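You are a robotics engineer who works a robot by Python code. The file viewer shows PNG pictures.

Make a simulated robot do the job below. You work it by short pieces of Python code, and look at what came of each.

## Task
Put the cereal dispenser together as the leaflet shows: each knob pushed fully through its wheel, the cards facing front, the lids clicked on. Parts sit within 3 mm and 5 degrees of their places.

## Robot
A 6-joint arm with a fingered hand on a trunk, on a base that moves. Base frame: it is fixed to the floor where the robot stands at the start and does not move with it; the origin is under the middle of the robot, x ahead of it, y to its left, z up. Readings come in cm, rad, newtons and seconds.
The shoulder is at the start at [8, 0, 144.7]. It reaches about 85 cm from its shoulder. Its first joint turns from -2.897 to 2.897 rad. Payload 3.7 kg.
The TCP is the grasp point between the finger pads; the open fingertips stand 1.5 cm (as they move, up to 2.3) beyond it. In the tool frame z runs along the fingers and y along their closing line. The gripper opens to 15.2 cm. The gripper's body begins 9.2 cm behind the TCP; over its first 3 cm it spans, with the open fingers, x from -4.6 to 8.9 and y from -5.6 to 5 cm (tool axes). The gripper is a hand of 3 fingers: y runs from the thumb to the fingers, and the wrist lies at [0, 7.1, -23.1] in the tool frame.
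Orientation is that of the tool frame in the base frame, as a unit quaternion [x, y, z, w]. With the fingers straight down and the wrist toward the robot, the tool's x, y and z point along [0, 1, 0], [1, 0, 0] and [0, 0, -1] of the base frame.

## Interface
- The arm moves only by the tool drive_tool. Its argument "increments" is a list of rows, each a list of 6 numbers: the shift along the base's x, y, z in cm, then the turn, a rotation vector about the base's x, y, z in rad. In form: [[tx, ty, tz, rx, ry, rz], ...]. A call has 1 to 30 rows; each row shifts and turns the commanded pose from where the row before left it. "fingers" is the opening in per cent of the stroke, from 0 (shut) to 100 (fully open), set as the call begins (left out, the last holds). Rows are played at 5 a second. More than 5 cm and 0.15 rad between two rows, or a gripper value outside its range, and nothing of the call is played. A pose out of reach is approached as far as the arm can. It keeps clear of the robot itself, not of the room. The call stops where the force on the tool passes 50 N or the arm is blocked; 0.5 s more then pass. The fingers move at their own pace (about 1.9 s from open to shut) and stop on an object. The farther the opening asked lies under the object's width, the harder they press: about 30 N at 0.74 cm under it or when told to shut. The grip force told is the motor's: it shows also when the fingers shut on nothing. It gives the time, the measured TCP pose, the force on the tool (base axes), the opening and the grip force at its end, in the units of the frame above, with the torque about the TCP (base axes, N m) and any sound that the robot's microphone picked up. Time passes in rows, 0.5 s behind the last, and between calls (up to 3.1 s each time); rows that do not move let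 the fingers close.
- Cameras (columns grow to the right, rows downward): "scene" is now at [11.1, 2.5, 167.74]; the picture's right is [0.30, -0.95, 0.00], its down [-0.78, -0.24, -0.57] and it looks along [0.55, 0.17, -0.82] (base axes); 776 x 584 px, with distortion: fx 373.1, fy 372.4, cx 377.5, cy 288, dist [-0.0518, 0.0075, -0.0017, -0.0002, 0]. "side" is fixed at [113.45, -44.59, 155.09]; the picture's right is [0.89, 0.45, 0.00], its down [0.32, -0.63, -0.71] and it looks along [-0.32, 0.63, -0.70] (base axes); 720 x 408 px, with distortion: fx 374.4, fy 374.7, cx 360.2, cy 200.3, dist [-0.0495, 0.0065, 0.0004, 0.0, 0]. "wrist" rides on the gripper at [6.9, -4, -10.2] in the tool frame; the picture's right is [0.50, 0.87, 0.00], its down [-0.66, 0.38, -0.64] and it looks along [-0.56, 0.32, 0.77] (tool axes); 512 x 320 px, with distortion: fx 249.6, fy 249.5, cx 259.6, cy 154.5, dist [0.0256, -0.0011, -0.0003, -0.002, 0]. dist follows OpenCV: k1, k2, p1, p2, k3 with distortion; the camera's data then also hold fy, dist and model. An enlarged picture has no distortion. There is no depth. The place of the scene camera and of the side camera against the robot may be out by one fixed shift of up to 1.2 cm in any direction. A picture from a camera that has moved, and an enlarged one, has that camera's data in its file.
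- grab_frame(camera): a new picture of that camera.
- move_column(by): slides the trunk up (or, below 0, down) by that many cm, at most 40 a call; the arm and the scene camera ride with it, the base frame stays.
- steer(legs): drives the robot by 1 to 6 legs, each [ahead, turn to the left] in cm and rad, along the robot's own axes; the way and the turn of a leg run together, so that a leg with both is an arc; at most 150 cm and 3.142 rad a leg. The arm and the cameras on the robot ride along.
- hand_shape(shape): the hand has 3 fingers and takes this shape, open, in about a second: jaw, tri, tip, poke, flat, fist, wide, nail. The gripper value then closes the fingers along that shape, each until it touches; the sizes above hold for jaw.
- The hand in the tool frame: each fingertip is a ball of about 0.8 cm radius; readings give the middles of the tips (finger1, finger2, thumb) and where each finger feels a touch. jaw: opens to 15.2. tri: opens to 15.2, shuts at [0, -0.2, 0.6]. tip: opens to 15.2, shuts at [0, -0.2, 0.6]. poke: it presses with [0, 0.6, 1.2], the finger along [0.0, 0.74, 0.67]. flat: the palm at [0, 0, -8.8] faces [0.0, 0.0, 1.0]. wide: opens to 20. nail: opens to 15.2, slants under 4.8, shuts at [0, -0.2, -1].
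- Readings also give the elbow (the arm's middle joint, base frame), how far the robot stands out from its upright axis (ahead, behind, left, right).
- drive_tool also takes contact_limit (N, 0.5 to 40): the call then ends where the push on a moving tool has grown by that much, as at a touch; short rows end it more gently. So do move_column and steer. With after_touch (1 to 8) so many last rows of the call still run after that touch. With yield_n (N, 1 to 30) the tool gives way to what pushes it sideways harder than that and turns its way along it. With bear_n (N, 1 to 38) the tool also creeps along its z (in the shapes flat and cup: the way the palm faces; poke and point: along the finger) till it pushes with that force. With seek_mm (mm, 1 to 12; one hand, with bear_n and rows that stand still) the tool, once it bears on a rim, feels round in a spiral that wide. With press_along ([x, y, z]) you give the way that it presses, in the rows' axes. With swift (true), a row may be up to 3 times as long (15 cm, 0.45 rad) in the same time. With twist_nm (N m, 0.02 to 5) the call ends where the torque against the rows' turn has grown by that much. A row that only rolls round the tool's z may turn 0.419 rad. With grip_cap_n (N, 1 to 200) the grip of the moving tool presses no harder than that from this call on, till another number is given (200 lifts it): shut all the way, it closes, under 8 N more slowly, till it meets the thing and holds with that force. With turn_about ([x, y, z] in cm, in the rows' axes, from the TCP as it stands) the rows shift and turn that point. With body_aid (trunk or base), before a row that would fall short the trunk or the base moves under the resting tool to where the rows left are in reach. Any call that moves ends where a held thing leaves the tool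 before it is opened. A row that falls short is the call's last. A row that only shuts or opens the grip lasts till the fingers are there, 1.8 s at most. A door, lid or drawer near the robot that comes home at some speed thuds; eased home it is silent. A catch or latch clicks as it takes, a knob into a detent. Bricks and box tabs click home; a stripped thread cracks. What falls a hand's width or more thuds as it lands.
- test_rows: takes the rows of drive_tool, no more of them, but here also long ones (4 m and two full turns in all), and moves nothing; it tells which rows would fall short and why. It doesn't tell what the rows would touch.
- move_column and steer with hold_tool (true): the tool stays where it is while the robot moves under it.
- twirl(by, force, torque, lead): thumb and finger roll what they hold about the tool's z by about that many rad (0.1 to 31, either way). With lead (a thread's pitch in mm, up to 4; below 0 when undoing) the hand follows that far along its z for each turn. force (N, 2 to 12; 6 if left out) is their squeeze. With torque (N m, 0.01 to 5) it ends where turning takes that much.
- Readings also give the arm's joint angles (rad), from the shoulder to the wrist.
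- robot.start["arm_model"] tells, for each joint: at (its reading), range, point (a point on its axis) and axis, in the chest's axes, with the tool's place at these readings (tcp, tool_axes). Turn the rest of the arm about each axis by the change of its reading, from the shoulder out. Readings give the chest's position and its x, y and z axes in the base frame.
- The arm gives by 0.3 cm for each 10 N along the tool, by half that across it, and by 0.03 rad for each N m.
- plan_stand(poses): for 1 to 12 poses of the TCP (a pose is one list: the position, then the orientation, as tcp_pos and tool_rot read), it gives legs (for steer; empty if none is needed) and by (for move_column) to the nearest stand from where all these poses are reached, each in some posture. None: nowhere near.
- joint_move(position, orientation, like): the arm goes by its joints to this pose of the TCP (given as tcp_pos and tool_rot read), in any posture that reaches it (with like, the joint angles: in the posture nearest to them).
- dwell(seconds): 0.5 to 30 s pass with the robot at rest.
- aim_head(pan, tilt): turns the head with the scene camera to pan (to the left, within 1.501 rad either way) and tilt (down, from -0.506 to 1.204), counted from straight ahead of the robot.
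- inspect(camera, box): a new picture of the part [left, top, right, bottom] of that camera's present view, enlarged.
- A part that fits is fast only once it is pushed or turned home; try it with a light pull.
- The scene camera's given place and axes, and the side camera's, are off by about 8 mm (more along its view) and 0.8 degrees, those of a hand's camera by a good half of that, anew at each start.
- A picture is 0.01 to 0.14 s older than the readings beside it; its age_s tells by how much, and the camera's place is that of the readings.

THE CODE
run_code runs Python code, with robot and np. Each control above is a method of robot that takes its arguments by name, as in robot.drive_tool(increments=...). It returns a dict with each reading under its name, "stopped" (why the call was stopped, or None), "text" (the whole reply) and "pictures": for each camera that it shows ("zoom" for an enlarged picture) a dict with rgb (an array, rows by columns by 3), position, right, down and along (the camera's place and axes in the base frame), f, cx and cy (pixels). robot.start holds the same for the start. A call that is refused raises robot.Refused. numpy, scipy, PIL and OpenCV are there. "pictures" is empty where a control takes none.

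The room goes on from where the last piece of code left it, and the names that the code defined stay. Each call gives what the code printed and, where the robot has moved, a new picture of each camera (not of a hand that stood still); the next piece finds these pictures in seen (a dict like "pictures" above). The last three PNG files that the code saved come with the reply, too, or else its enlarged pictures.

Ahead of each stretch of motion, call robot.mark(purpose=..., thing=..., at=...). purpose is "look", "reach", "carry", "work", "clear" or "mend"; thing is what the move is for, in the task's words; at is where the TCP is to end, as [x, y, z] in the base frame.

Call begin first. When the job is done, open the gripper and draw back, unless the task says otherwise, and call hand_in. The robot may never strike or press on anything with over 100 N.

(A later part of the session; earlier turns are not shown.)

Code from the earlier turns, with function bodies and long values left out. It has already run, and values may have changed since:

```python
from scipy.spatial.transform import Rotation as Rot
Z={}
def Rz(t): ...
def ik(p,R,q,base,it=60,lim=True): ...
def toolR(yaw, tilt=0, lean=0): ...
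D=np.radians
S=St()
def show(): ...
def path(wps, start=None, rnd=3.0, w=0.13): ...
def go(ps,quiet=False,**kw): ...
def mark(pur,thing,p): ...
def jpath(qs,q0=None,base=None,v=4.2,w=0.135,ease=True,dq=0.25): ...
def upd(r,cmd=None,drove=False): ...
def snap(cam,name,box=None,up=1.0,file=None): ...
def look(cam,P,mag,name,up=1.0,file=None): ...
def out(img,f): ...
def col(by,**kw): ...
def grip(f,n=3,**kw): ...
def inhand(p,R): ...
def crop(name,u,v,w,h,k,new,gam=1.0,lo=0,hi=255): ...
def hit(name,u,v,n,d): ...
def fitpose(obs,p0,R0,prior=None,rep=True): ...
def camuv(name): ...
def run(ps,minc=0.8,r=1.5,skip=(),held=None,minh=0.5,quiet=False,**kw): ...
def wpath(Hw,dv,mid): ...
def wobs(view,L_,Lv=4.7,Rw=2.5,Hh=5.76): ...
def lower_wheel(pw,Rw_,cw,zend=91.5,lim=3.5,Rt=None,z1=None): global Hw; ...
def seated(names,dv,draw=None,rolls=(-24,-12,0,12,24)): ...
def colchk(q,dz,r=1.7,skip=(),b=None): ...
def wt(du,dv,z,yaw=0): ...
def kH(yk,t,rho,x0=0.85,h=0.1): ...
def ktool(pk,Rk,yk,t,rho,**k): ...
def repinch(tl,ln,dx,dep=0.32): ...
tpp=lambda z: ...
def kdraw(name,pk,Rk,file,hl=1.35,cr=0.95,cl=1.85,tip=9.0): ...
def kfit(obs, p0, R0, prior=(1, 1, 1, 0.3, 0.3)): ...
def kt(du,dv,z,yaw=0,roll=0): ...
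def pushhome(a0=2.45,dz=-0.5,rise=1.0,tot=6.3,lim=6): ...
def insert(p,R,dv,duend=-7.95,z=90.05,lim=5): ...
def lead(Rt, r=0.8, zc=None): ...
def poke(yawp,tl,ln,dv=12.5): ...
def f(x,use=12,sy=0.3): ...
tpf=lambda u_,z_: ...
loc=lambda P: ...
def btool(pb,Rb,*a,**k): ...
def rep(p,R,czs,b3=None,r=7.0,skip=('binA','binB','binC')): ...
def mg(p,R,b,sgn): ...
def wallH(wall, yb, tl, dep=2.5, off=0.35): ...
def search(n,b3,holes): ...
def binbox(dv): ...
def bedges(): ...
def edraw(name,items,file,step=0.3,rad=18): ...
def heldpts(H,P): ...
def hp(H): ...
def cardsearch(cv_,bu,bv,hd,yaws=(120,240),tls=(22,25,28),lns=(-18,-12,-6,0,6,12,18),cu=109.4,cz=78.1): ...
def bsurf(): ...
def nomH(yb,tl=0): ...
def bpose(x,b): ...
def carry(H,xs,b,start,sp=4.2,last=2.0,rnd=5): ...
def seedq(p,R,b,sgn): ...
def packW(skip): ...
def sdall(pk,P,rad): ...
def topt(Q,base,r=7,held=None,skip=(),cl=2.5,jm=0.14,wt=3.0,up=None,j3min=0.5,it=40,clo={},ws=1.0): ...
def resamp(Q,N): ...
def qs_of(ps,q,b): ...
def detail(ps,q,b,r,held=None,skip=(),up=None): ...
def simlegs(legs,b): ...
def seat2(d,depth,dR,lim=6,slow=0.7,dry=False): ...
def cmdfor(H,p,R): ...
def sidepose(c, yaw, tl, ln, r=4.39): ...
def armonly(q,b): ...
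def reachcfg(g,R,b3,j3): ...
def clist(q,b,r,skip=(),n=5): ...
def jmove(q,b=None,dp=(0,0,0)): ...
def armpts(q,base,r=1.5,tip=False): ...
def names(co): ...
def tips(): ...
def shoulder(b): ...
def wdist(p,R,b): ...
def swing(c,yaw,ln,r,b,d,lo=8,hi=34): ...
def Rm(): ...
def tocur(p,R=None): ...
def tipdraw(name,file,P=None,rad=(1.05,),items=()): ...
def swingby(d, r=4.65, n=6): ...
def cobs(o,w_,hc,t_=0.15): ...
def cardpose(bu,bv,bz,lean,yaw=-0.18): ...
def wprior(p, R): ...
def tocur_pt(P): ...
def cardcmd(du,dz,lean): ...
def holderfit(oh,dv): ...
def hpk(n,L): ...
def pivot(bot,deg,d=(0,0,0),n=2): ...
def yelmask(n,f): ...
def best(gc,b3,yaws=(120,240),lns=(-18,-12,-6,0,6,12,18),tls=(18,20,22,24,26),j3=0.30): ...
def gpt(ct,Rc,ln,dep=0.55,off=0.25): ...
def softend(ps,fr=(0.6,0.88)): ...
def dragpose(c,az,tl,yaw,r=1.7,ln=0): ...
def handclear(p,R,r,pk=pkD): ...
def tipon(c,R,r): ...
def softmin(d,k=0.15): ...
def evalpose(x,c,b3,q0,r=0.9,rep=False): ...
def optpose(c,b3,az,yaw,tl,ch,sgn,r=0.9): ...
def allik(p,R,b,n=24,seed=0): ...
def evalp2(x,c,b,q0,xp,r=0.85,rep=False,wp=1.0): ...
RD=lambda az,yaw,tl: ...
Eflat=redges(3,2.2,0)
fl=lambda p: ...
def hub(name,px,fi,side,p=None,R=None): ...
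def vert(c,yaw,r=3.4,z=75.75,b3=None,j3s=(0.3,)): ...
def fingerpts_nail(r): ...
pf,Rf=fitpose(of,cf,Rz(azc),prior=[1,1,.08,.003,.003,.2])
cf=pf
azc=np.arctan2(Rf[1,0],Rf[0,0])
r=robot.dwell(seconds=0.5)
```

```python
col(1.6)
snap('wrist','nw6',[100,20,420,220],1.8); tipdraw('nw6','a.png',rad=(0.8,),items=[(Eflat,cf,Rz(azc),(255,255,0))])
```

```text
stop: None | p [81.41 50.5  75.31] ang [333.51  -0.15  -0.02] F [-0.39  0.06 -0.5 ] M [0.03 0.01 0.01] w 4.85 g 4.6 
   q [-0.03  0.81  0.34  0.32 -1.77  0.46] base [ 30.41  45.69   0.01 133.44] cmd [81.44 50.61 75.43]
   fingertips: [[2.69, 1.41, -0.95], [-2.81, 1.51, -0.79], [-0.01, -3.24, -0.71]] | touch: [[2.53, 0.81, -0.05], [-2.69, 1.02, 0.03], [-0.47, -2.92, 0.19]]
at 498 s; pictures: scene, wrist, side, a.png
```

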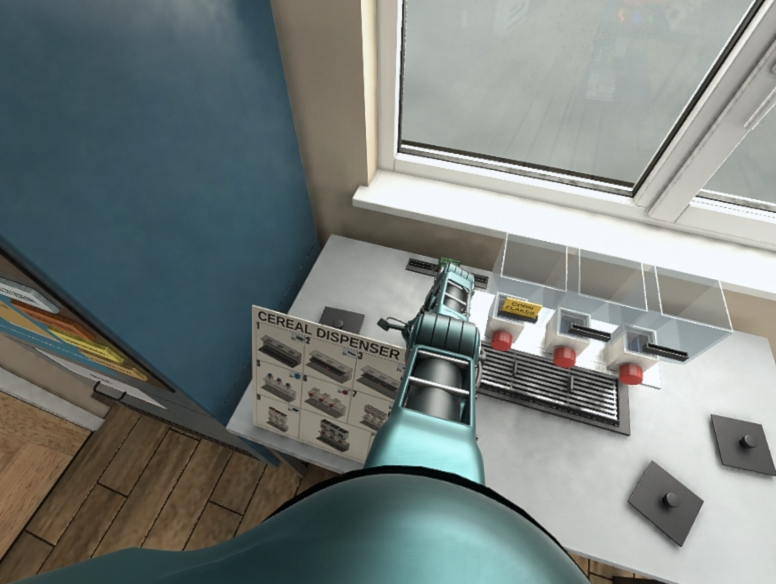

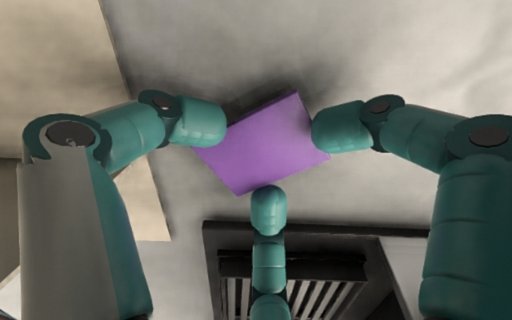

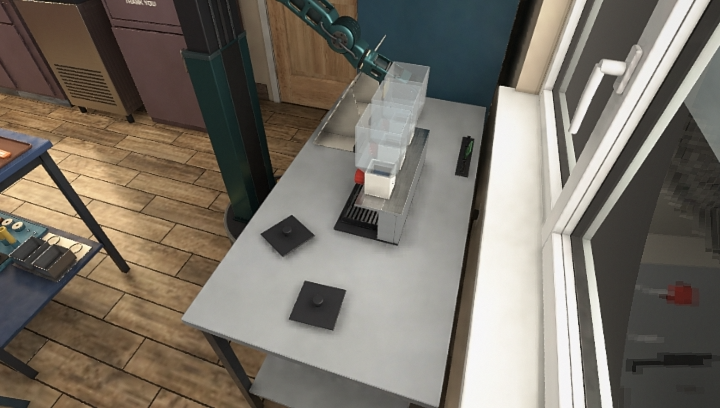

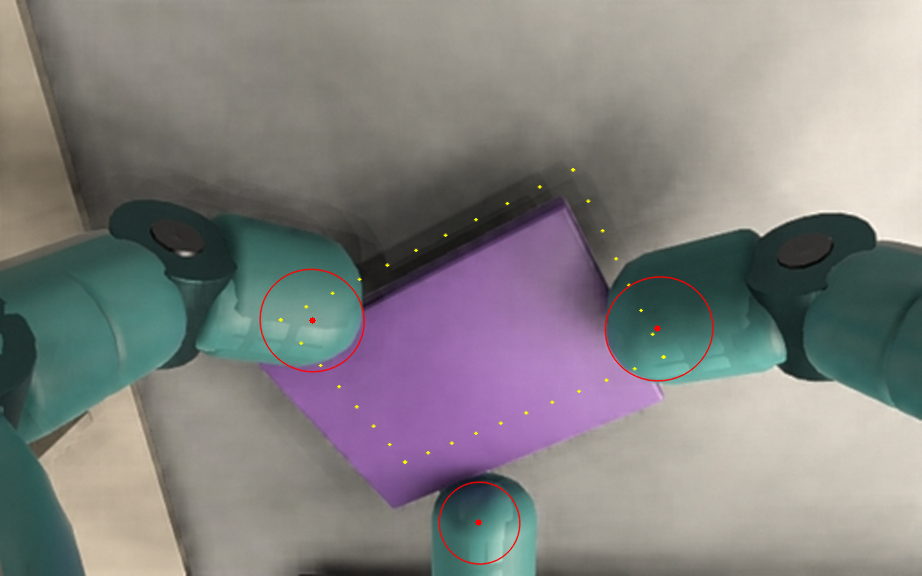

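```python
r=robot.dwell(seconds=8); upd(r,(S.cp,S.cR)); show()
snap('wrist','nw7',[100,20,420,220],1.8)
def pmask(n):
    a_=Z[n]['rgb'].astype(float); return np.clip(((a_[...,0]+a_[...,2])/2-a_[...,1]-4)/14,0,1)
def pdiff(n1,n2,f):
    m1,m2=pmask(n1),pmask(n2); out((np.dstack([m1,m2,m2])*255).astype(np.uint8),f)
    for m in (m1,m2):
        yy,xx=np.mgrid[:m.shape[0],:m.shape[1]]; print(round(m.sum()),np.round([(m*xx).sum()/m.sum(),(m*yy).sum()/m.sum()],2))
pdiff('nw6','nw7','a.png')
```

```text
stop: None | p [81.44 50.5  75.31] ang [333.5   -0.12  -0.02] F [ 0.3  -0.66  0.1 ] M [0.02 0.02 0.01] w 4.82 g 5.4 
   q [-0.03  0.81  0.34  0.32 -1.77  0.46] base [ 30.41  45.69   0.01 133.43] cmd [81.44 50.61 75.43]
   mean force: [-0.04, 0.05, -0.13] | fingertips: [[2.69, 1.41, -0.95], [-2.81, 1.51, -0.79], [-0.01, -3.24, -0.71]] | touch: [[2.53, 0.77, -0.09], [-2.76, 1.08, 0.0], [-0.59, -2.99, 0.16]]
63628 [472.7  363.26]
63634 [472.32 363.56]
at 506 s; pictures: scene, wrist, side, a.png
```

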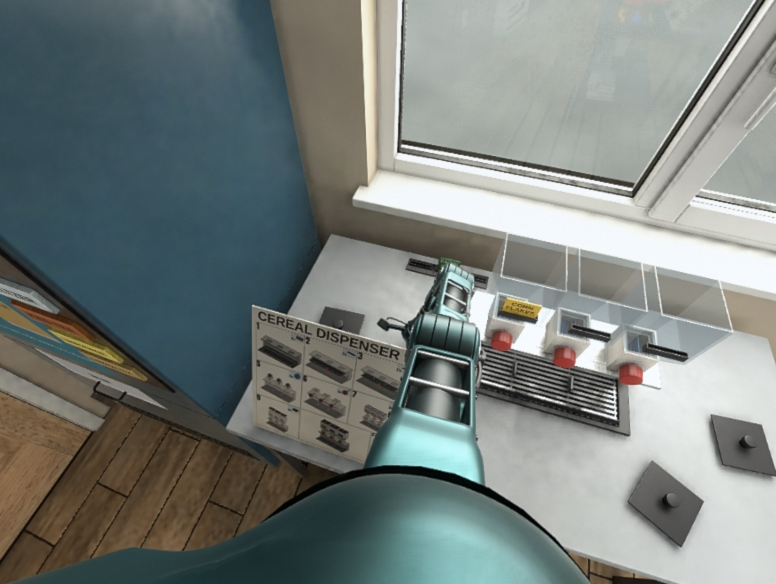

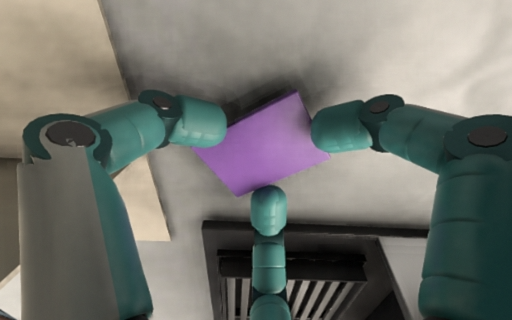

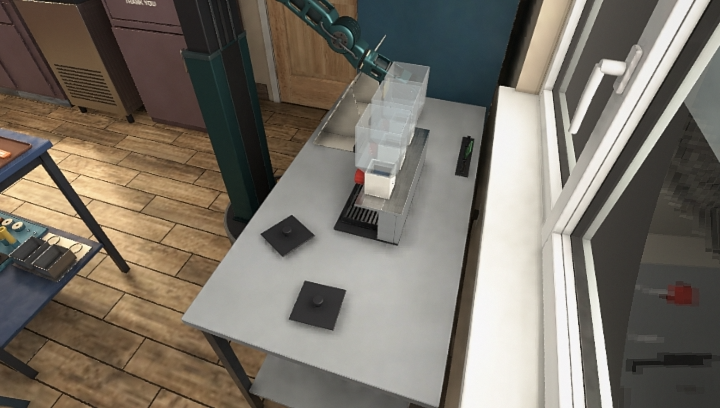

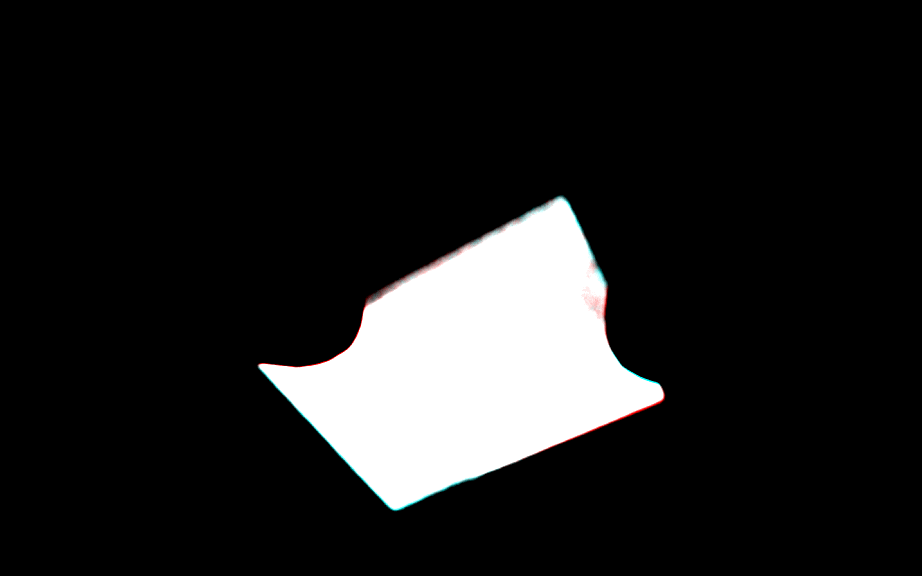

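```python
of=[('nw7',260,366,(-3,2.2,0)),('nw7',563,204,(3,2.2,0)),('nw7',660,394,(3,-2.2,0)),('nw7',394,510,(-3,-2.2,0))]
pf,Rf=fitpose(of,cf+[0,0,1.25],Rz(azc),prior=[1,1,.2,.03,.03,.2]); Hn=inhand(pf,Rf); print(Hn[0],[np.round(Rf.T@(S.p+S.R@np.array(t)-pf),2) for t in S.r['touch']])
FP=np.array([[x,y,z_] for x in(-3,0,3) for y in(-2.2,2.2) for z_ in(0,-.33)]); HPn=heldpts(Hn,FP)
bH=S.base[:3]+(147.3,); print('up',colchk(S.q,147.3-S.base[3],r=3.15,skip=('table','foot','leaf')))
q1,ok1=ik(np.array([83,53,103.]),RD(0,330,35),S.q+[0,-.4,1,0,0,0],bH)
q2,ok2=ik(np.array([76,36,108.]),RD(-15,330,62),q1,bH)
qV,ok3=ik(np.array([68,14,99.]),RD(-45,345,60),q2,bH); print(q1,ok1,q2,ok2,qV,ok3)
Q=np.vstack([resamp([S.q,q1],6),resamp([q1,q2],5)[1:],resamp([q2,qV],6)[1:]])
Qo=topt(Q,bH,r=3.2,held=HPn,cl=3.2,j3min=0.3)
psC=jpath(list(Qo[1:]),q0=S.q,base=bH,v=2.2,w=0.1,dq=0.13); print(len(psC)); detail(psC,S.q,bH,3.2,held=HPn)
cs_=camuv('el4')['position']; p_,R_=psC[-1]; d_=cs_-p_; print('obliquity',np.degrees(np.arccos(R_[:,2]@d_/np.linalg.norm(d_))))
```

```text
fit [81.07 50.13 75.13] rpy [-1.09  2.67 33.51] res [0.4 0.4 0.9 0.5]
[-0.49 -0.16  0.19] [array([3.06, 0.7 , 0.43]), array([-1.35, -2.21,  0.08]), array([-1.5 ,  2.4 ,  0.01])]
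up (0.74, 'shelf', np.float64(5.9))
[-0.1   0.26  1.84  0.37 -2.01  0.7 ] False [ 0.42 -0.17  2.31  0.39 -1.73  0.34] True [ 0.92 -0.08  1.91  0.21 -1.49  0.07] True
31
[81.8 50.5 89.2] yaw 332 tilt 1 m 0.22 j3 0.40 held 5.6 shelf (2.62, 'BL') 
[82.3 50.6 89.4] yaw 329 tilt 2 m 0.19 j3 0.53 held 5.6 shelf (2.75, 'BL') 
[82.8 50.7 89.7] yaw 327 tilt 4 m 0.17 j3 0.66 held 5.7 shelf (2.93, 'BL') 
[83.2 50.8 90.1] yaw 324 tilt 7 m 0.16 j3 0.79 held 5.8 shelf (3.11, 'BL') 
[83.4 50.8 90.6] yaw 321 tilt 9 m 0.15 j3 0.91 held 6.1 shelf (3.23, 'BL') 
[83.5 50.7 91.3] yaw 318 tilt 12 m 0.14 j3 1.04 held 6.3 shelf (3.21, 'BL') 
[83.5 50.5 92.1] yaw 315 tilt 15 m 0.14 j3 1.17 held 6.7 shelf (3.14, 'BL') 
[83.4 50.1 93.1] yaw 312 tilt 17 m 0.14 j3 1.30 held 7.2 shelf (3.23, 'BL') 
[83.  49.7 94.3] yaw 309 tilt 21 m 0.14 j3 1.42 held 7.7 BL (3.61, 'BL') 
[82.5 49.2 95.7] yaw 306 tilt 24 m 0.14 j3 1.55 held 6.7 BL (3.84, 'BL') 
[81.9 48.5 97.2] yaw 303 tilt 27 m 0.14 j3 1.68 held 5.9 BL (3.82, 'BL') 
[81.  47.6 98.9] yaw 299 tilt 31 m 0.14 j3 1.80 held 5.0 BL (3.63, 'leaf') 
[ 80.   46.6 100.5] yaw 297 tilt 34 m 0.14 j3 1.92 held 3.9 BL (3.15, 'leaf') 
[ 78.9  45.4 101.9] yaw 294 tilt 37 m 0.14 j3 2.02 held 3.2 BL (3.03, 'leaf') 
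[ 77.7  44.  103.1] yaw 291 tilt 39 m 0.14 j3 2.10 held 3.4 BL (3.07, 'BL') 
[ 76.7  42.4 104. ] yaw 288 tilt 42 m 0.14 j3 2.17 held 3.6 leaf (2.77, 'BL') 
[ 75.8  40.6 104.8] yaw 286 tilt 44 m 0.15 j3 2.22 held 3.4 leaf (3.32, 'leaf') 
[ 75.1  38.6 105.4] yaw 283 tilt 46 m 0.16 j3 2.26 held 3.4 leaf (3.37, 'leaf') 
[ 74.4  36.6 105.7] yaw 280 tilt 47 m 0.18 j3 2.28 held 3.3 leaf (3.24, 'leaf') 
[ 73.8  34.5 105.8] yaw 277 tilt 49 m 0.19 j3 2.29 held 4.1 leaf (3.01, 'leaf') 
[ 73.3  32.4 105.9] yaw 275 tilt 51 m 0.21 j3 2.29 held 5.6 leaf (3.14, 'leaf') 
[ 72.7  30.4 105.5] yaw 274 tilt 52 m 0.24 j3 2.27 held 7.0 cy (3.35, 'leaf') 
[ 72.2  28.4 105.1] yaw 273 tilt 53 m 0.26 j3 2.25 held 7.7 cy (3.96, 'leaf') 
[ 71.6  26.4 104.4] yaw 272 tilt 54 m 0.29 j3 2.22 held 8.4 HM (5.23, 'leaf') 
[ 71.   24.5 103.6] yaw 273 tilt 55 m 0.32 j3 2.18 held 8.4 HM (6.91, 'leaf') 
[ 70.5  22.5 102.9] yaw 273 tilt 56 m 0.35 j3 2.14 held 8.6 HM (7.94, 'leaf') 
[ 70.   20.6 102. ] yaw 275 tilt 57 m 0.38 j3 2.10 held 9.0 HM (7.77, 'leaf') 
[ 69.4  18.7 101.2] yaw 277 tilt 58 m 0.42 j3 2.05 held 9.5 HM (8.09, 'leaf') 
[ 68.9  16.8 100.3] yaw 280 tilt 59 m 0.46 j3 2.00 held 10.1 HM (8.92, 'leaf') 
[68.3 14.9 99.4] yaw 284 tilt 60 m 0.49 j3 1.94 held 11.0 HM (9.79, 'HM') 
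[68. 14. 99.] yaw 287 tilt 60 m 0.51 j3 1.91 held 11.2 HR (10.0, 'HR') 
obliquity 66.46734190201651
at 506 s; pictures: none, as the robot has not moved
```

```python
def edgepos(n):
    m=pmask(n); o=[]
    for x0,x1 in ((410,430),(520,540),(625,645)):   # lower edge of the card in the picture
        o.append(np.mean([380+m[380:540,x].sum() for x in range(x0,x1)]))
    return np.round(o,2)
TT=[]
for k in range(2):
    r=robot.dwell(seconds=5); upd(r,(S.cp,S.cR)); TT.append(r['touch']); snap('wrist','nw%d'%(8+k),[100,20,420,220],1.8)
print(TT)
for n in ('nw4','nw5','nw6','nw7','nw8','nw9'): print(n,edgepos(n))
```

```text
[[[2.52, 0.84, -0.14], [-2.67, 1.02, 0.01], [-0.48, -2.8, 0.14]], [[2.55, 0.8, -0.1], [-2.74, 1.05, -0.01], [-0.53, -2.89, 0.1]]]
nw4 [496.99 455.38 414.62]
nw5 [499.63 458.3  417.8 ]
nw6 [499.19 456.06 413.59]
nw7 [500.62 455.84 411.69]
nw8 [500.29 455.33 411.24]
nw9 [500.72 455.71 411.65]
at 516 s; pictures: scene, wrist, side, 923_zoom.png, 925_zoom.png
```

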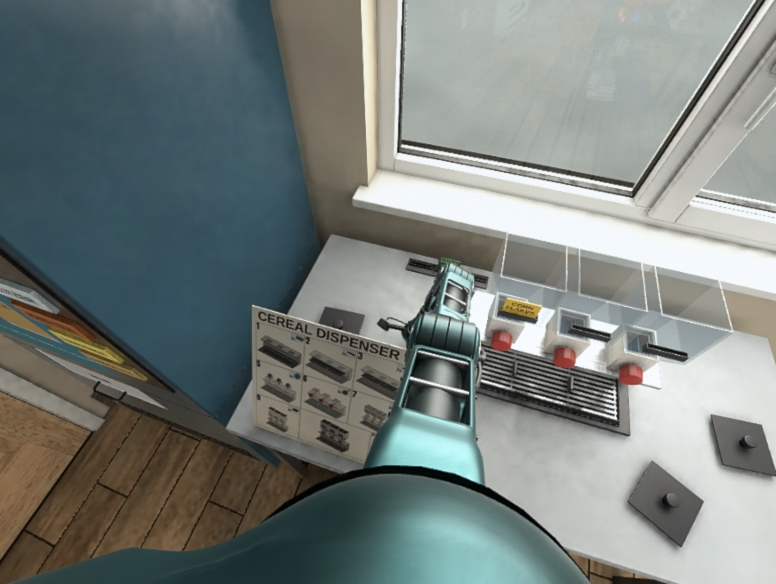

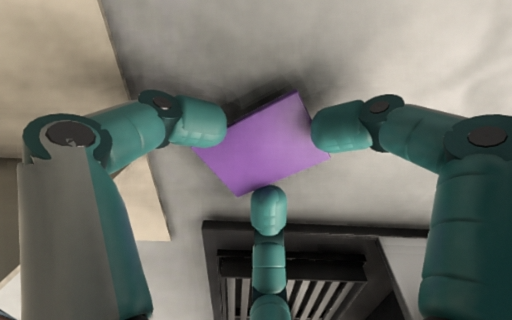

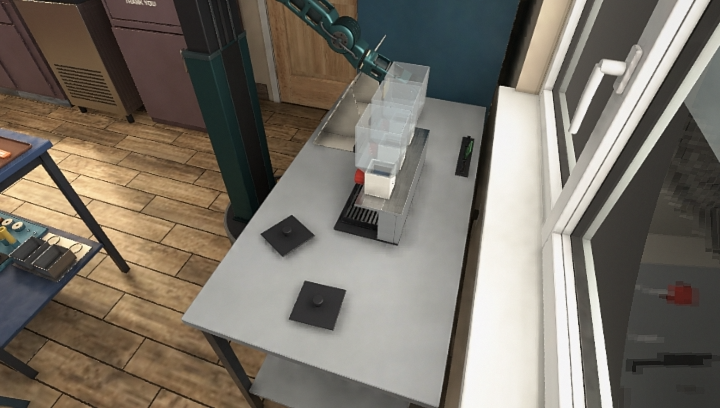

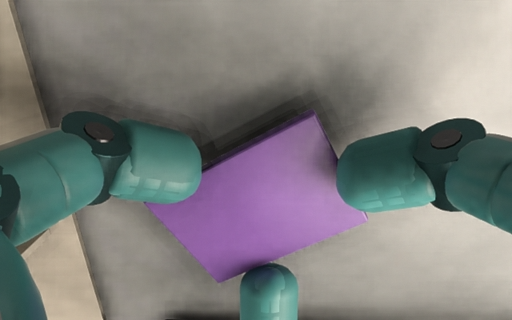

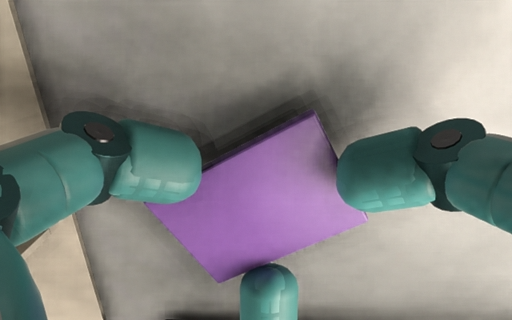

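```python
mark('mend','OAT RINGS card',[52.9,12,74.5])
r=col(147.3-S.base[3])
if not r['stopped'] and 'touch' in r:
    psC=jpath(list(Qo[1:]),v=2.35,w=0.1,dq=0.135); print(len(psC))
    r=run(psC,minc=2.0,r=3.2,held=HPn,minh=2.5)
    snap('wrist','nwA',[100,20,420,220],1.8); print(edgepos('nwA'))
    z=look('side',S.p,6,'nv1',up=1.5); out(crop('nv1',540,306,360,240,3,'nv1c',gam=0.7),'a.png')
```

```text
stop: None | p [81.46 50.54 89.14] ang [333.51  -0.14  -0.06] F [-0.33  0.46  0.  ] M [ 0.01 -0.01 -0.01] w 4.75 g 4.7 
   q [-0.03  0.81  0.34  0.32 -1.77  0.46] base [ 30.41  45.69   0.01 147.32] cmd [81.44 50.61 89.3 ]
   fingertips: [[2.38, 1.38, -0.99], [-2.93, 1.71, -0.8], [-0.01, -3.24, -0.71]] | touch: [-, [-2.8, 0.97, 0.1], [-0.52, -2.84, 0.17]]
29
 rows 29 bad [] margin 0.14 jump 0.13 clear (2.78, 'BL', 14) ('held', (3.25, 'BL', 12)) q [ 0.92 -0.08  1.91  0.21 -1.49  0.07]
stop: None | p [68.05 13.89 99.03] ang [281.7   37.8  -50.57] F [ 0.04 -1.02 -0.2 ] M [-0.01  0.03  0.02] w 4.72 g 4.5 
   q [ 0.92 -0.07  1.9   0.21 -1.49  0.06] base [ 30.41  45.69   0.01 147.38] cmd [68.   14.   99.02]
   fingertips: [[2.38, 1.38, -0.99], [-2.93, 1.71, -0.8], [-0.01, -3.24, -0.71]] | touch: [-, [-2.8, 0.98, 0.06], [-0.54, -2.77, 0.13]] | joints allow a turn about the tool's z of: [2.793, -3.142]
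[502.93 446.08 382.25]
at 524 s; pictures: scene, wrist, side, a.png
```

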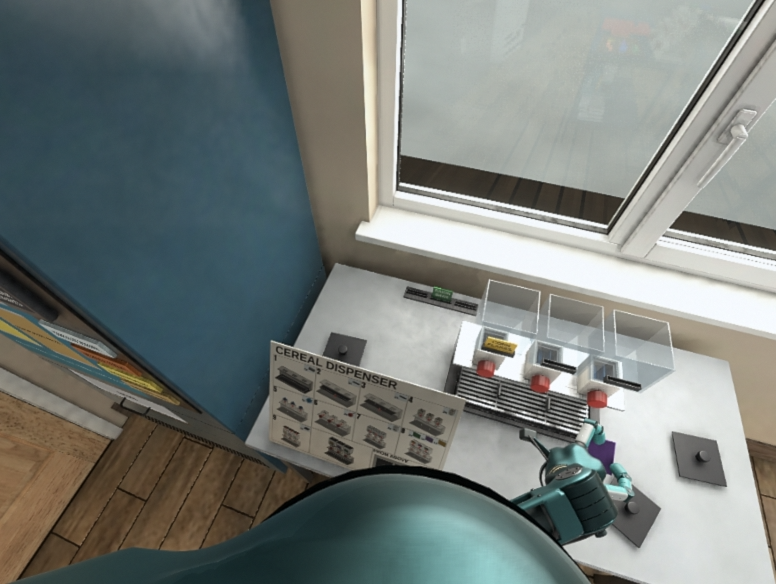

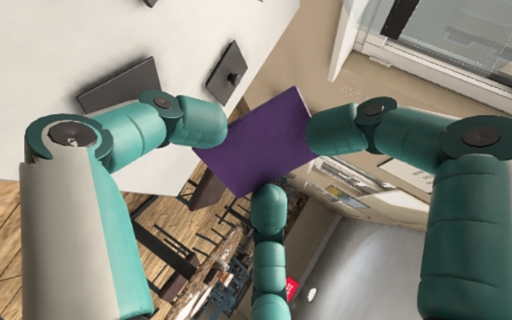

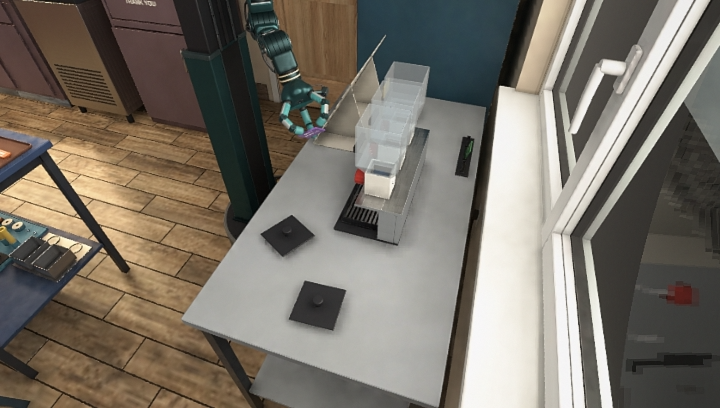

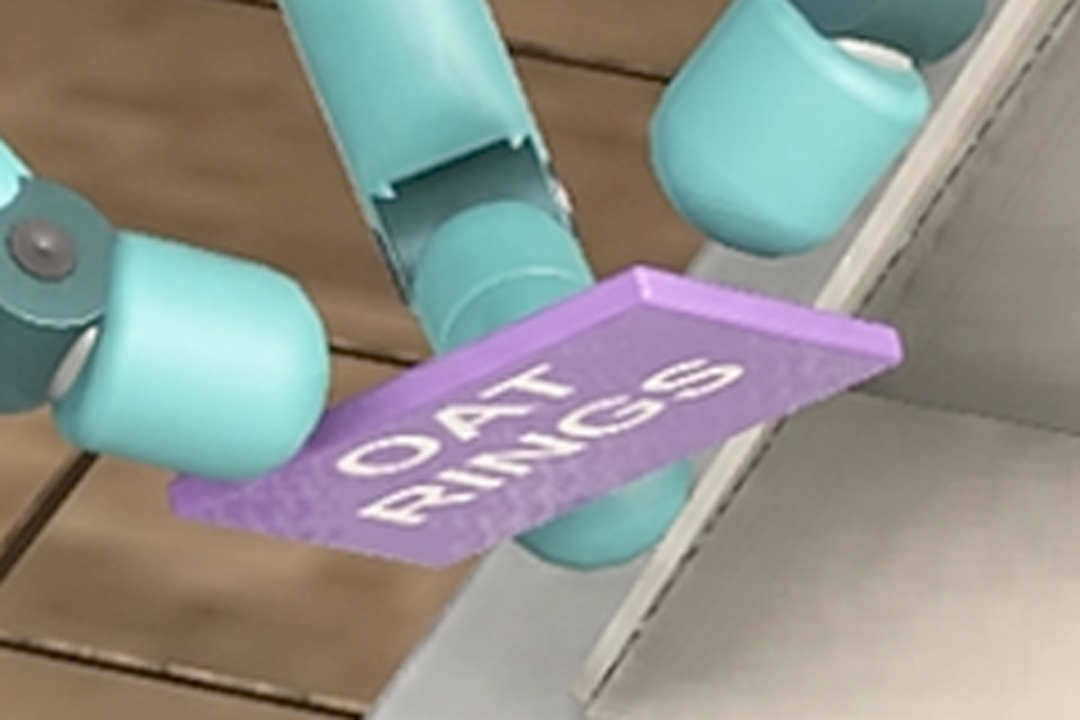

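```python
out(Z['nwA']['rgb'],'a.png')
oA=[('nv1c',168,490,(-3,-2.2,0)),('nv1c',174,515,(-3,-2.2,-.33)),('nv1c',640,265,(3,-2.2,0)),('nv1c',650,303,(3,-2.2,-.33)),('nv1c',895,327,(3,2.2,0)),('nv1c',904,358,(3,2.2,-.33)),('nv1c',440,568,(-3,2.2,-.33))]
p_,R_=hp(Hn); pf,Rf=fitpose(oA,p_,R_,prior=[.5,.5,.5,.3,.3,.3]); Hn2=inhand(pf,Rf); print(Hn[0],Hn2[0],np.degrees(Rot.from_matrix(Hn[1].T@Hn2[1]).as_rotvec()))
RE=toolR(D(210),0,0)
for ch in (147.3,):
  for (u_,v_,z_) in ((61,12,99),(61,12,92),(61,14,88)):
    b=S.base[:3]+(ch,); q,ok=ik(np.array([u_,v_,z_*1.]),RE,S.q+[.2,0,-.3,.5,0,1.0],b); b2=S.base[:3]+(ch-(z_-77),); q2,ok2=ik(np.array([53,v_,74.2]),RE,q,b2); print(u_,v_,z_,np.round(q,2),ok,'| chest',b2[3],np.round(q2,2),ok2)
```

```text
fit [67.7  13.87 98.54] rpy [-43.99 -32.03   8.22] res [2.6 4.2 2.5 3.5 0.6 0.3 0.2]
[-0.49 -0.16  0.19] [-0.39 -0.46  0.05] [ 1.93  7.48 -1.4 ]
61 12 99 [ 1.16  0.35  1.57  0.74 -1.9   1.72] True | chest 125.30000000000001 [ 1.35  0.26  1.6   0.73 -1.98  1.53] True
61 12 92 [ 1.16  0.33  1.33  0.7  -1.71  1.55] True | chest 132.3 [ 1.35  0.25  1.34  0.68 -1.78  1.35] True
61 14 88 [ 1.14  0.28  1.25  0.7  -1.6   1.48] True | chest 136.3 [ 1.34  0.21  1.24  0.67 -1.67  1.28] True
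at 524 s; pictures: a.png
```

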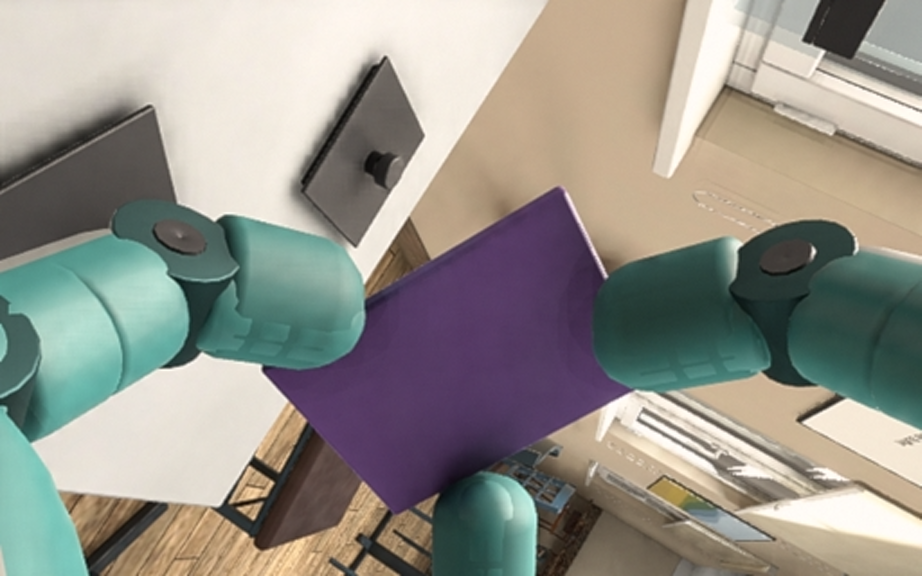

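```python
pE=np.array([62,13,88.]); qE,ok=ik(pE,RE,np.array([1.14,.28,1.25,.7,-1.6,1.48]),S.base)
ps=jpath([qE],v=1.6,w=0.09,dq=0.12); print(len(ps))
r=run(ps,minc=3,r=3.2)
if not r['stopped']:
    r=col(-11.0)
    if not r['stopped']:
        r=run(path([(np.array([55.6,12.5,75.75]),RE,1.2)]),minc=0.3,r=3.2)
        snap('wrist','ew1',[100,20,420,220],1.8,'a.png'); z=look('side',S.p,6,'es1',up=1.5); out(crop('es1',540,306,540,306,2,'es1c',gam=0.8),'b.png')
```

```text
22
 rows 22 bad [] margin 0.44 jump 0.07 clear (9.31, 'HR', 14)  q [ 1.13  0.33  1.18  0.7  -1.57  1.47]
stop: None | p [62.09 12.94 87.96] ang [209.74   0.08  -0.16] F [-0.79 -0.48 -0.5 ] M [ 0.02 -0.02  0.01] w 4.72 g 4.8 
   q [ 1.13  0.33  1.17  0.7  -1.56  1.47] base [ 30.41  45.69   0.01 147.4 ] cmd [62. 13. 88.]
   fingertips: [[2.38, 1.38, -0.99], [-2.82, 1.61, -0.81], [0.02, -3.4, -0.65]] | touch: [-, [-2.71, 1.07, -0.05], [-0.51, -3.04, 0.15]] | joints allow a turn about the tool's z of: [1.222, -4.712]
stop: None | p [62.04 12.94 77.01] ang [209.93   0.03  -0.17] F [-0.1  -0.59  0.  ] M [0.05 0.   0.01] w 4.7 g 5.2 
   q [ 1.13  0.33  1.18  0.69 -1.57  1.47] base [ 30.41  45.69   0.01 136.42] cmd [62. 13. 77.]
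   fingertips: [[2.38, 1.38, -0.99], [-2.82, 1.61, -0.81], [-0.06, -3.31, -0.63]] | touch: [-, [-2.64, 0.95, 0.04], [-0.48, -2.8, 0.09]]
 rows 7 bad [] margin 0.35 jump 0.03 clear (1.25, 'table', 6)  q [ 1.28  0.27  1.21  0.68 -1.65  1.34]
stop: None | p [55.69 12.52 75.7 ] ang [209.9    0.11  -0.11] F [-0.18  0.13  0.1 ] M [-0.03 -0.01  0.01] w 4.7 g 5.1 
   q [ 1.28  0.27  1.21  0.68 -1.65  1.34] base [ 30.41  45.69   0.01 136.42] cmd [55.6  12.5  75.75]
   fingertips: [[2.38, 1.38, -0.99], [-2.82, 1.61, -0.81], [-0.06, -3.31, -0.63]] | touch: [-, [-2.73, 0.96, -0.03], [-0.5, -2.89, 0.09]] | joints allow a turn about the tool's z of: [1.396, -1.222]
at 533 s; pictures: scene, wrist, side, a.png, b.png
```

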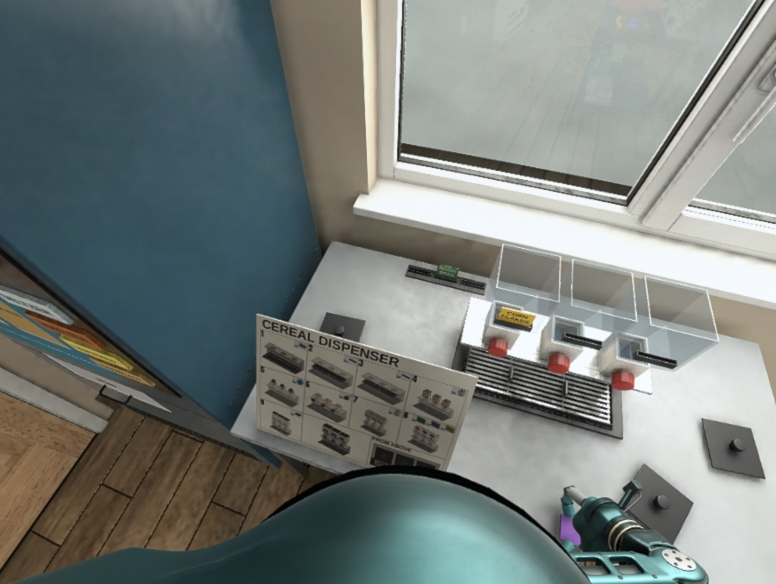

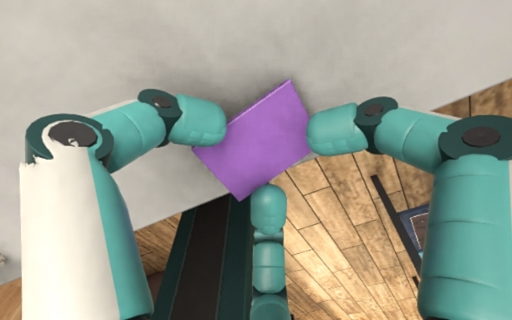

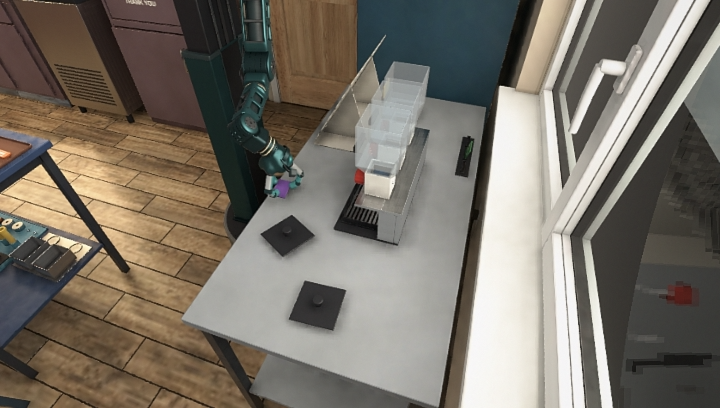

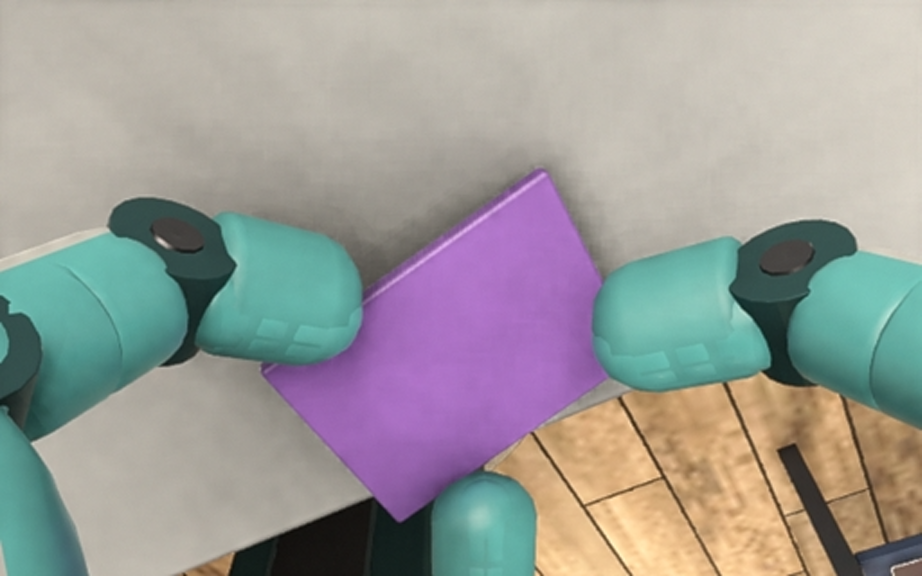

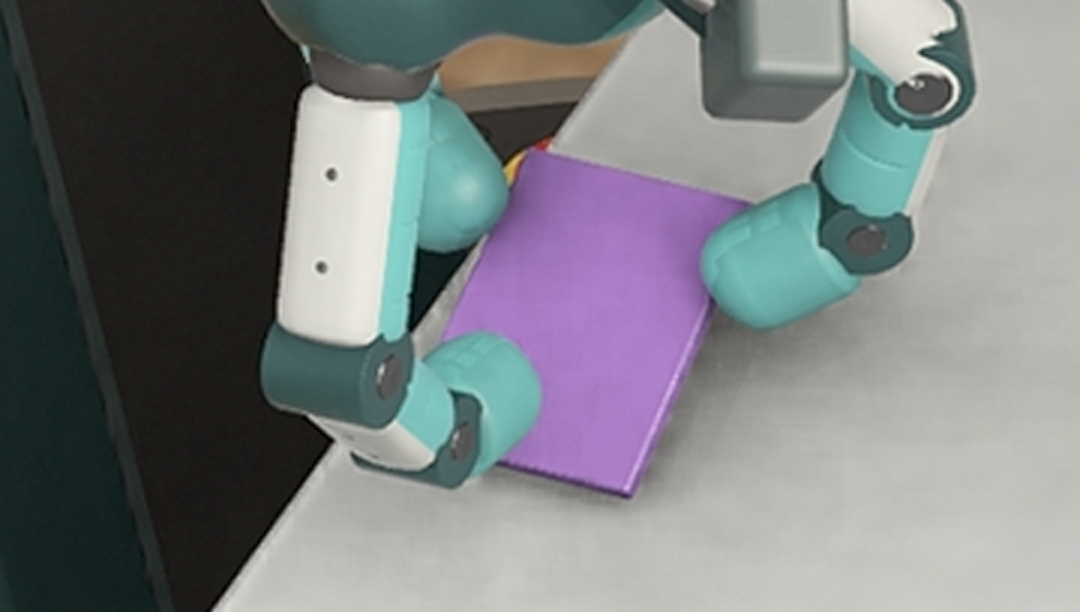

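```python
print('edge wrist',[np.round(hit('ew1',a,b,[0,0,1],73.95),2) for a,b in ((180,574),(372,497),(535,430),(622,396))])
print('edge side',[np.round(hit('es1c',a,b,[0,0,1],74.0),2) for a,b in ((212,608),(335,445),(410,335),(555,138),(630,35))])
tc=S.p+np.array(S.r['touch'][1:],float)@S.R.T; print(tc,tc.mean(0))
oA=[('ew1',261,371,(-3,2.2,0)),('ew1',546,174,(3,2.2,0)),('ew1',399,524,(-3,-2.2,0)),('es1c',528,149,(-3,-2.2,0)),('es1c',630,490,(3,2.2,0))]
p_,R_=hp(Hn2); pf,Rf=fitpose(oA,p_,R_,prior=[.5,.5,.5,.3,.3,.3]); print([np.round(pf+Rf@[x,y,-.33],2) for x in(-3,3) for y in(-2.2,2.2)])
```

```text
edge wrist [array([52.46, 23.71, 73.95]), array([52.42, 17.44, 73.95]), array([52.43, 13.  , 73.95]), array([52.39, 10.93, 73.95])]
edge side [array([52.3 ,  5.62, 74.  ]), array([52.41,  9.91, 74.  ]), array([52.35, 12.89, 74.  ]), array([52.43, 18.55, 74.  ]), array([52.46, 21.65, 74.  ])]
[[53.49 14.41 75.72]
 [57.94 14.4  75.61]] [55.72 14.4  75.67]
fit [55.76 12.96 75.35] rpy [ -4.8   15.07 -89.48] res [6.5 2.3 2.  4.  5.6]
[array([53.52, 15.87, 75.99]), array([57.9 , 16.01, 75.64]), array([53.57, 10.08, 74.44]), array([57.95, 10.21, 74.08])]
at 533 s; pictures: none, as the robot has not moved
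```

```python
ps=[(np.array([55.6-0.35*(75.75-z_),12.5,z_]),RE) for z_ in (75.4,75.05,74.75,74.5,74.35,74.22,74.1,73.98,73.86)]
r=go(ps,contact_limit=2.5)
snap('wrist','ew2',[100,20,420,220],1.8,'a.png'); z=look('side',S.p,6,'es2',up=1.5); out(crop('es2',540,306,540,306,2,'es2c',gam=0.8),'b.png')
```

```text
stop: stopped in row 9: the force on the tool changed by as much as was asked; the commanded pose now lies on the row's line, as far along as the tool got | p [54.99 12.46 74.09] ang [209.85   0.01  -0.07] F [0.34 0.86 0.8 ] M [0.03 0.01 0.02] w 4.7 g 4.7 
   q [ 1.3   0.28  1.13  0.67 -1.6   1.28] base [ 30.41  45.69   0.01 136.42] cmd [54.99 12.46 74.09]
   fingertips: [[2.13, 1.34, -1.19], [-2.82, 1.61, -0.81], [-0.05, -3.33, -0.85]] | touch: [[2.23, 1.17, -0.36], [-2.74, 1.16, -0.03], [-0.48, -2.9, -0.17]] | joints allow a turn about the tool's z of: [1.396, -4.538] | stopped in row 9: the force on the tool changed by as much as was asked; the commanded pose now lies on the row's line, as far along as the tool got
at 535 s; pictures: scene, wrist, side, a.png, b.png
```

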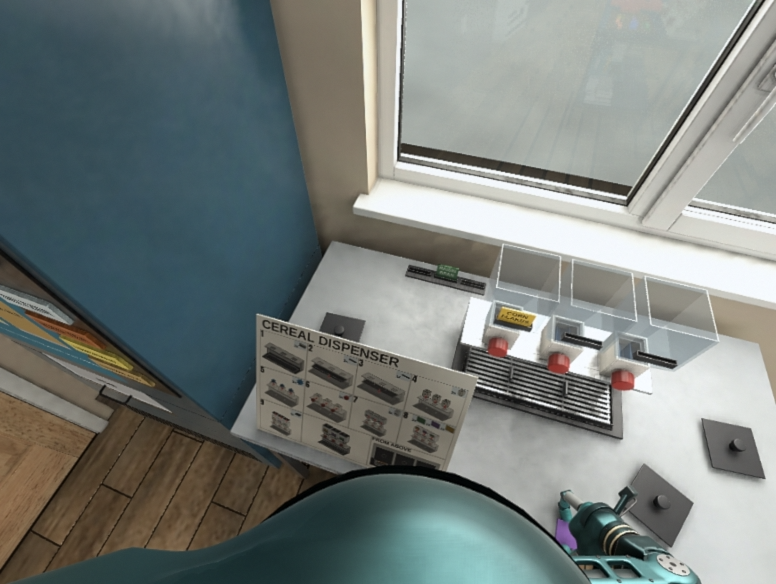

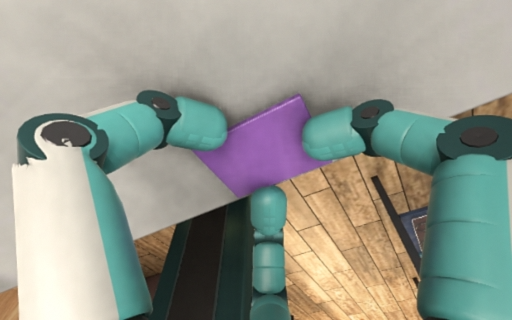

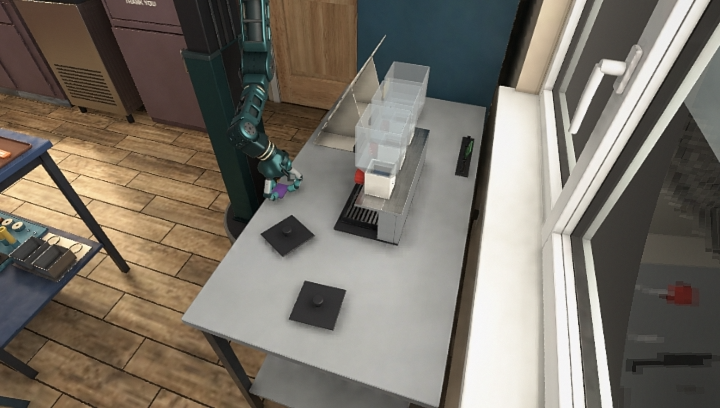

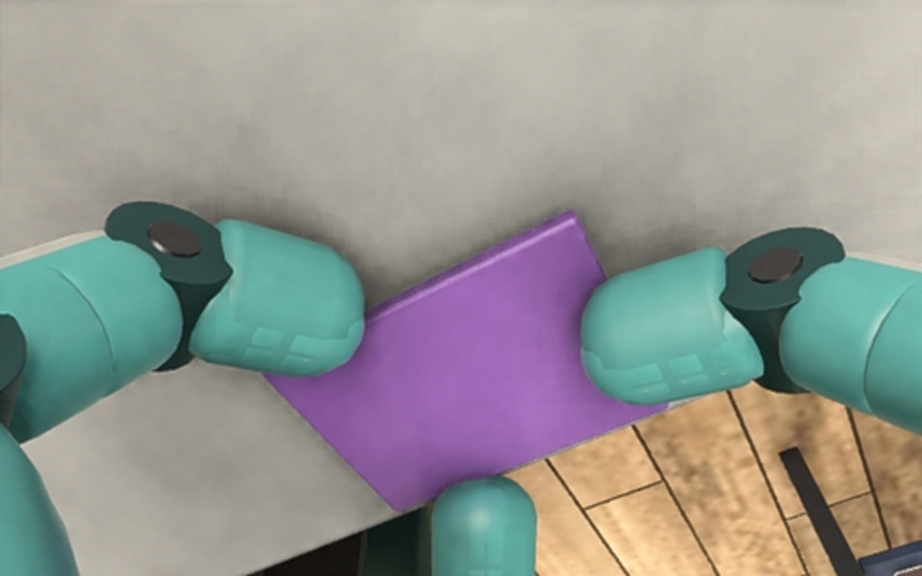

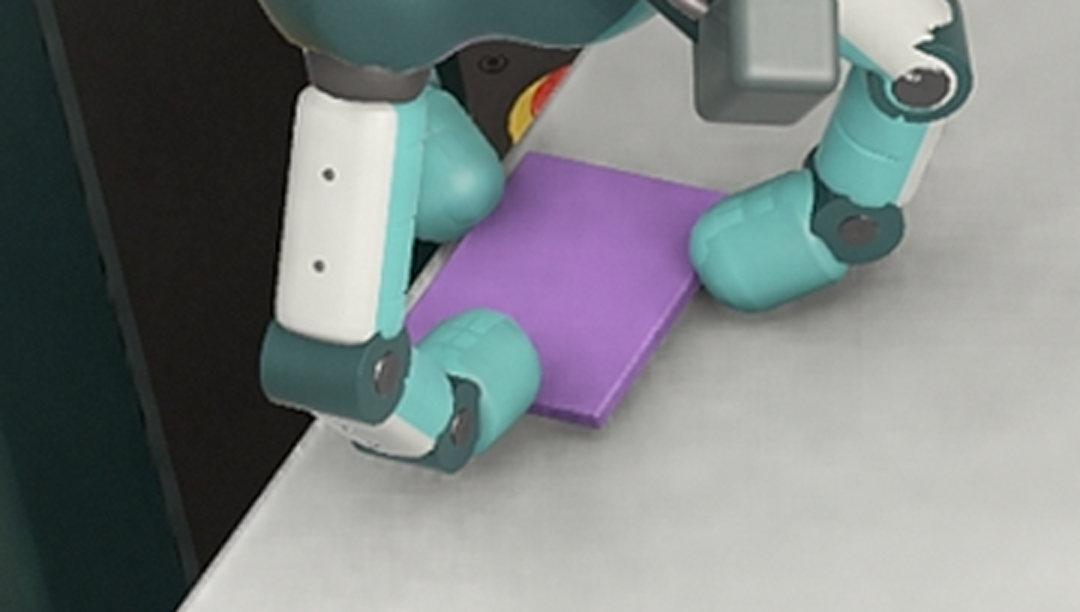

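```python
tc=S.p+np.array(S.r['touch'][1:],float)@S.R.T; print(tc.mean(0))
du=52.95-0.5*(tc.mean(0)[0]+S.p[0]+0.04); print(du)
r=go(path([(S.cp+[du,0,0.03],S.cR,0.4)]),contact_limit=5)
snap('wrist','ew3',[100,20,420,220],1.8,'a.png'); z=look('side',S.p,6,'es3',up=1.5); out(crop('es3',540,306,540,306,2,'es3c',gam=0.8),'b.png')
```

```text
[54.94 14.29 74.19]
-2.037822281751666
stop: None | p [52.98 12.48 74.11] ang [209.87   0.13  -0.14] F [0.34 0.25 0.4 ] M [ 0.01  0.01 -0.01] w 4.7 g 5.5 
   q [ 1.35  0.27  1.16  0.67 -1.64  1.25] base [ 30.41  45.69   0.01 136.42] cmd [52.95 12.46 74.12]
   fingertips: [[2.13, 1.34, -1.19], [-2.82, 1.61, -0.81], [-0.05, -3.33, -0.85]] | touch: [-, [-2.65, 1.06, -0.07], [-0.51, -2.79, -0.09]] | joints allow a turn about the tool's z of: [1.571, -4.538]
at 537 s; pictures: scene, wrist, side, a.png, b.png
```

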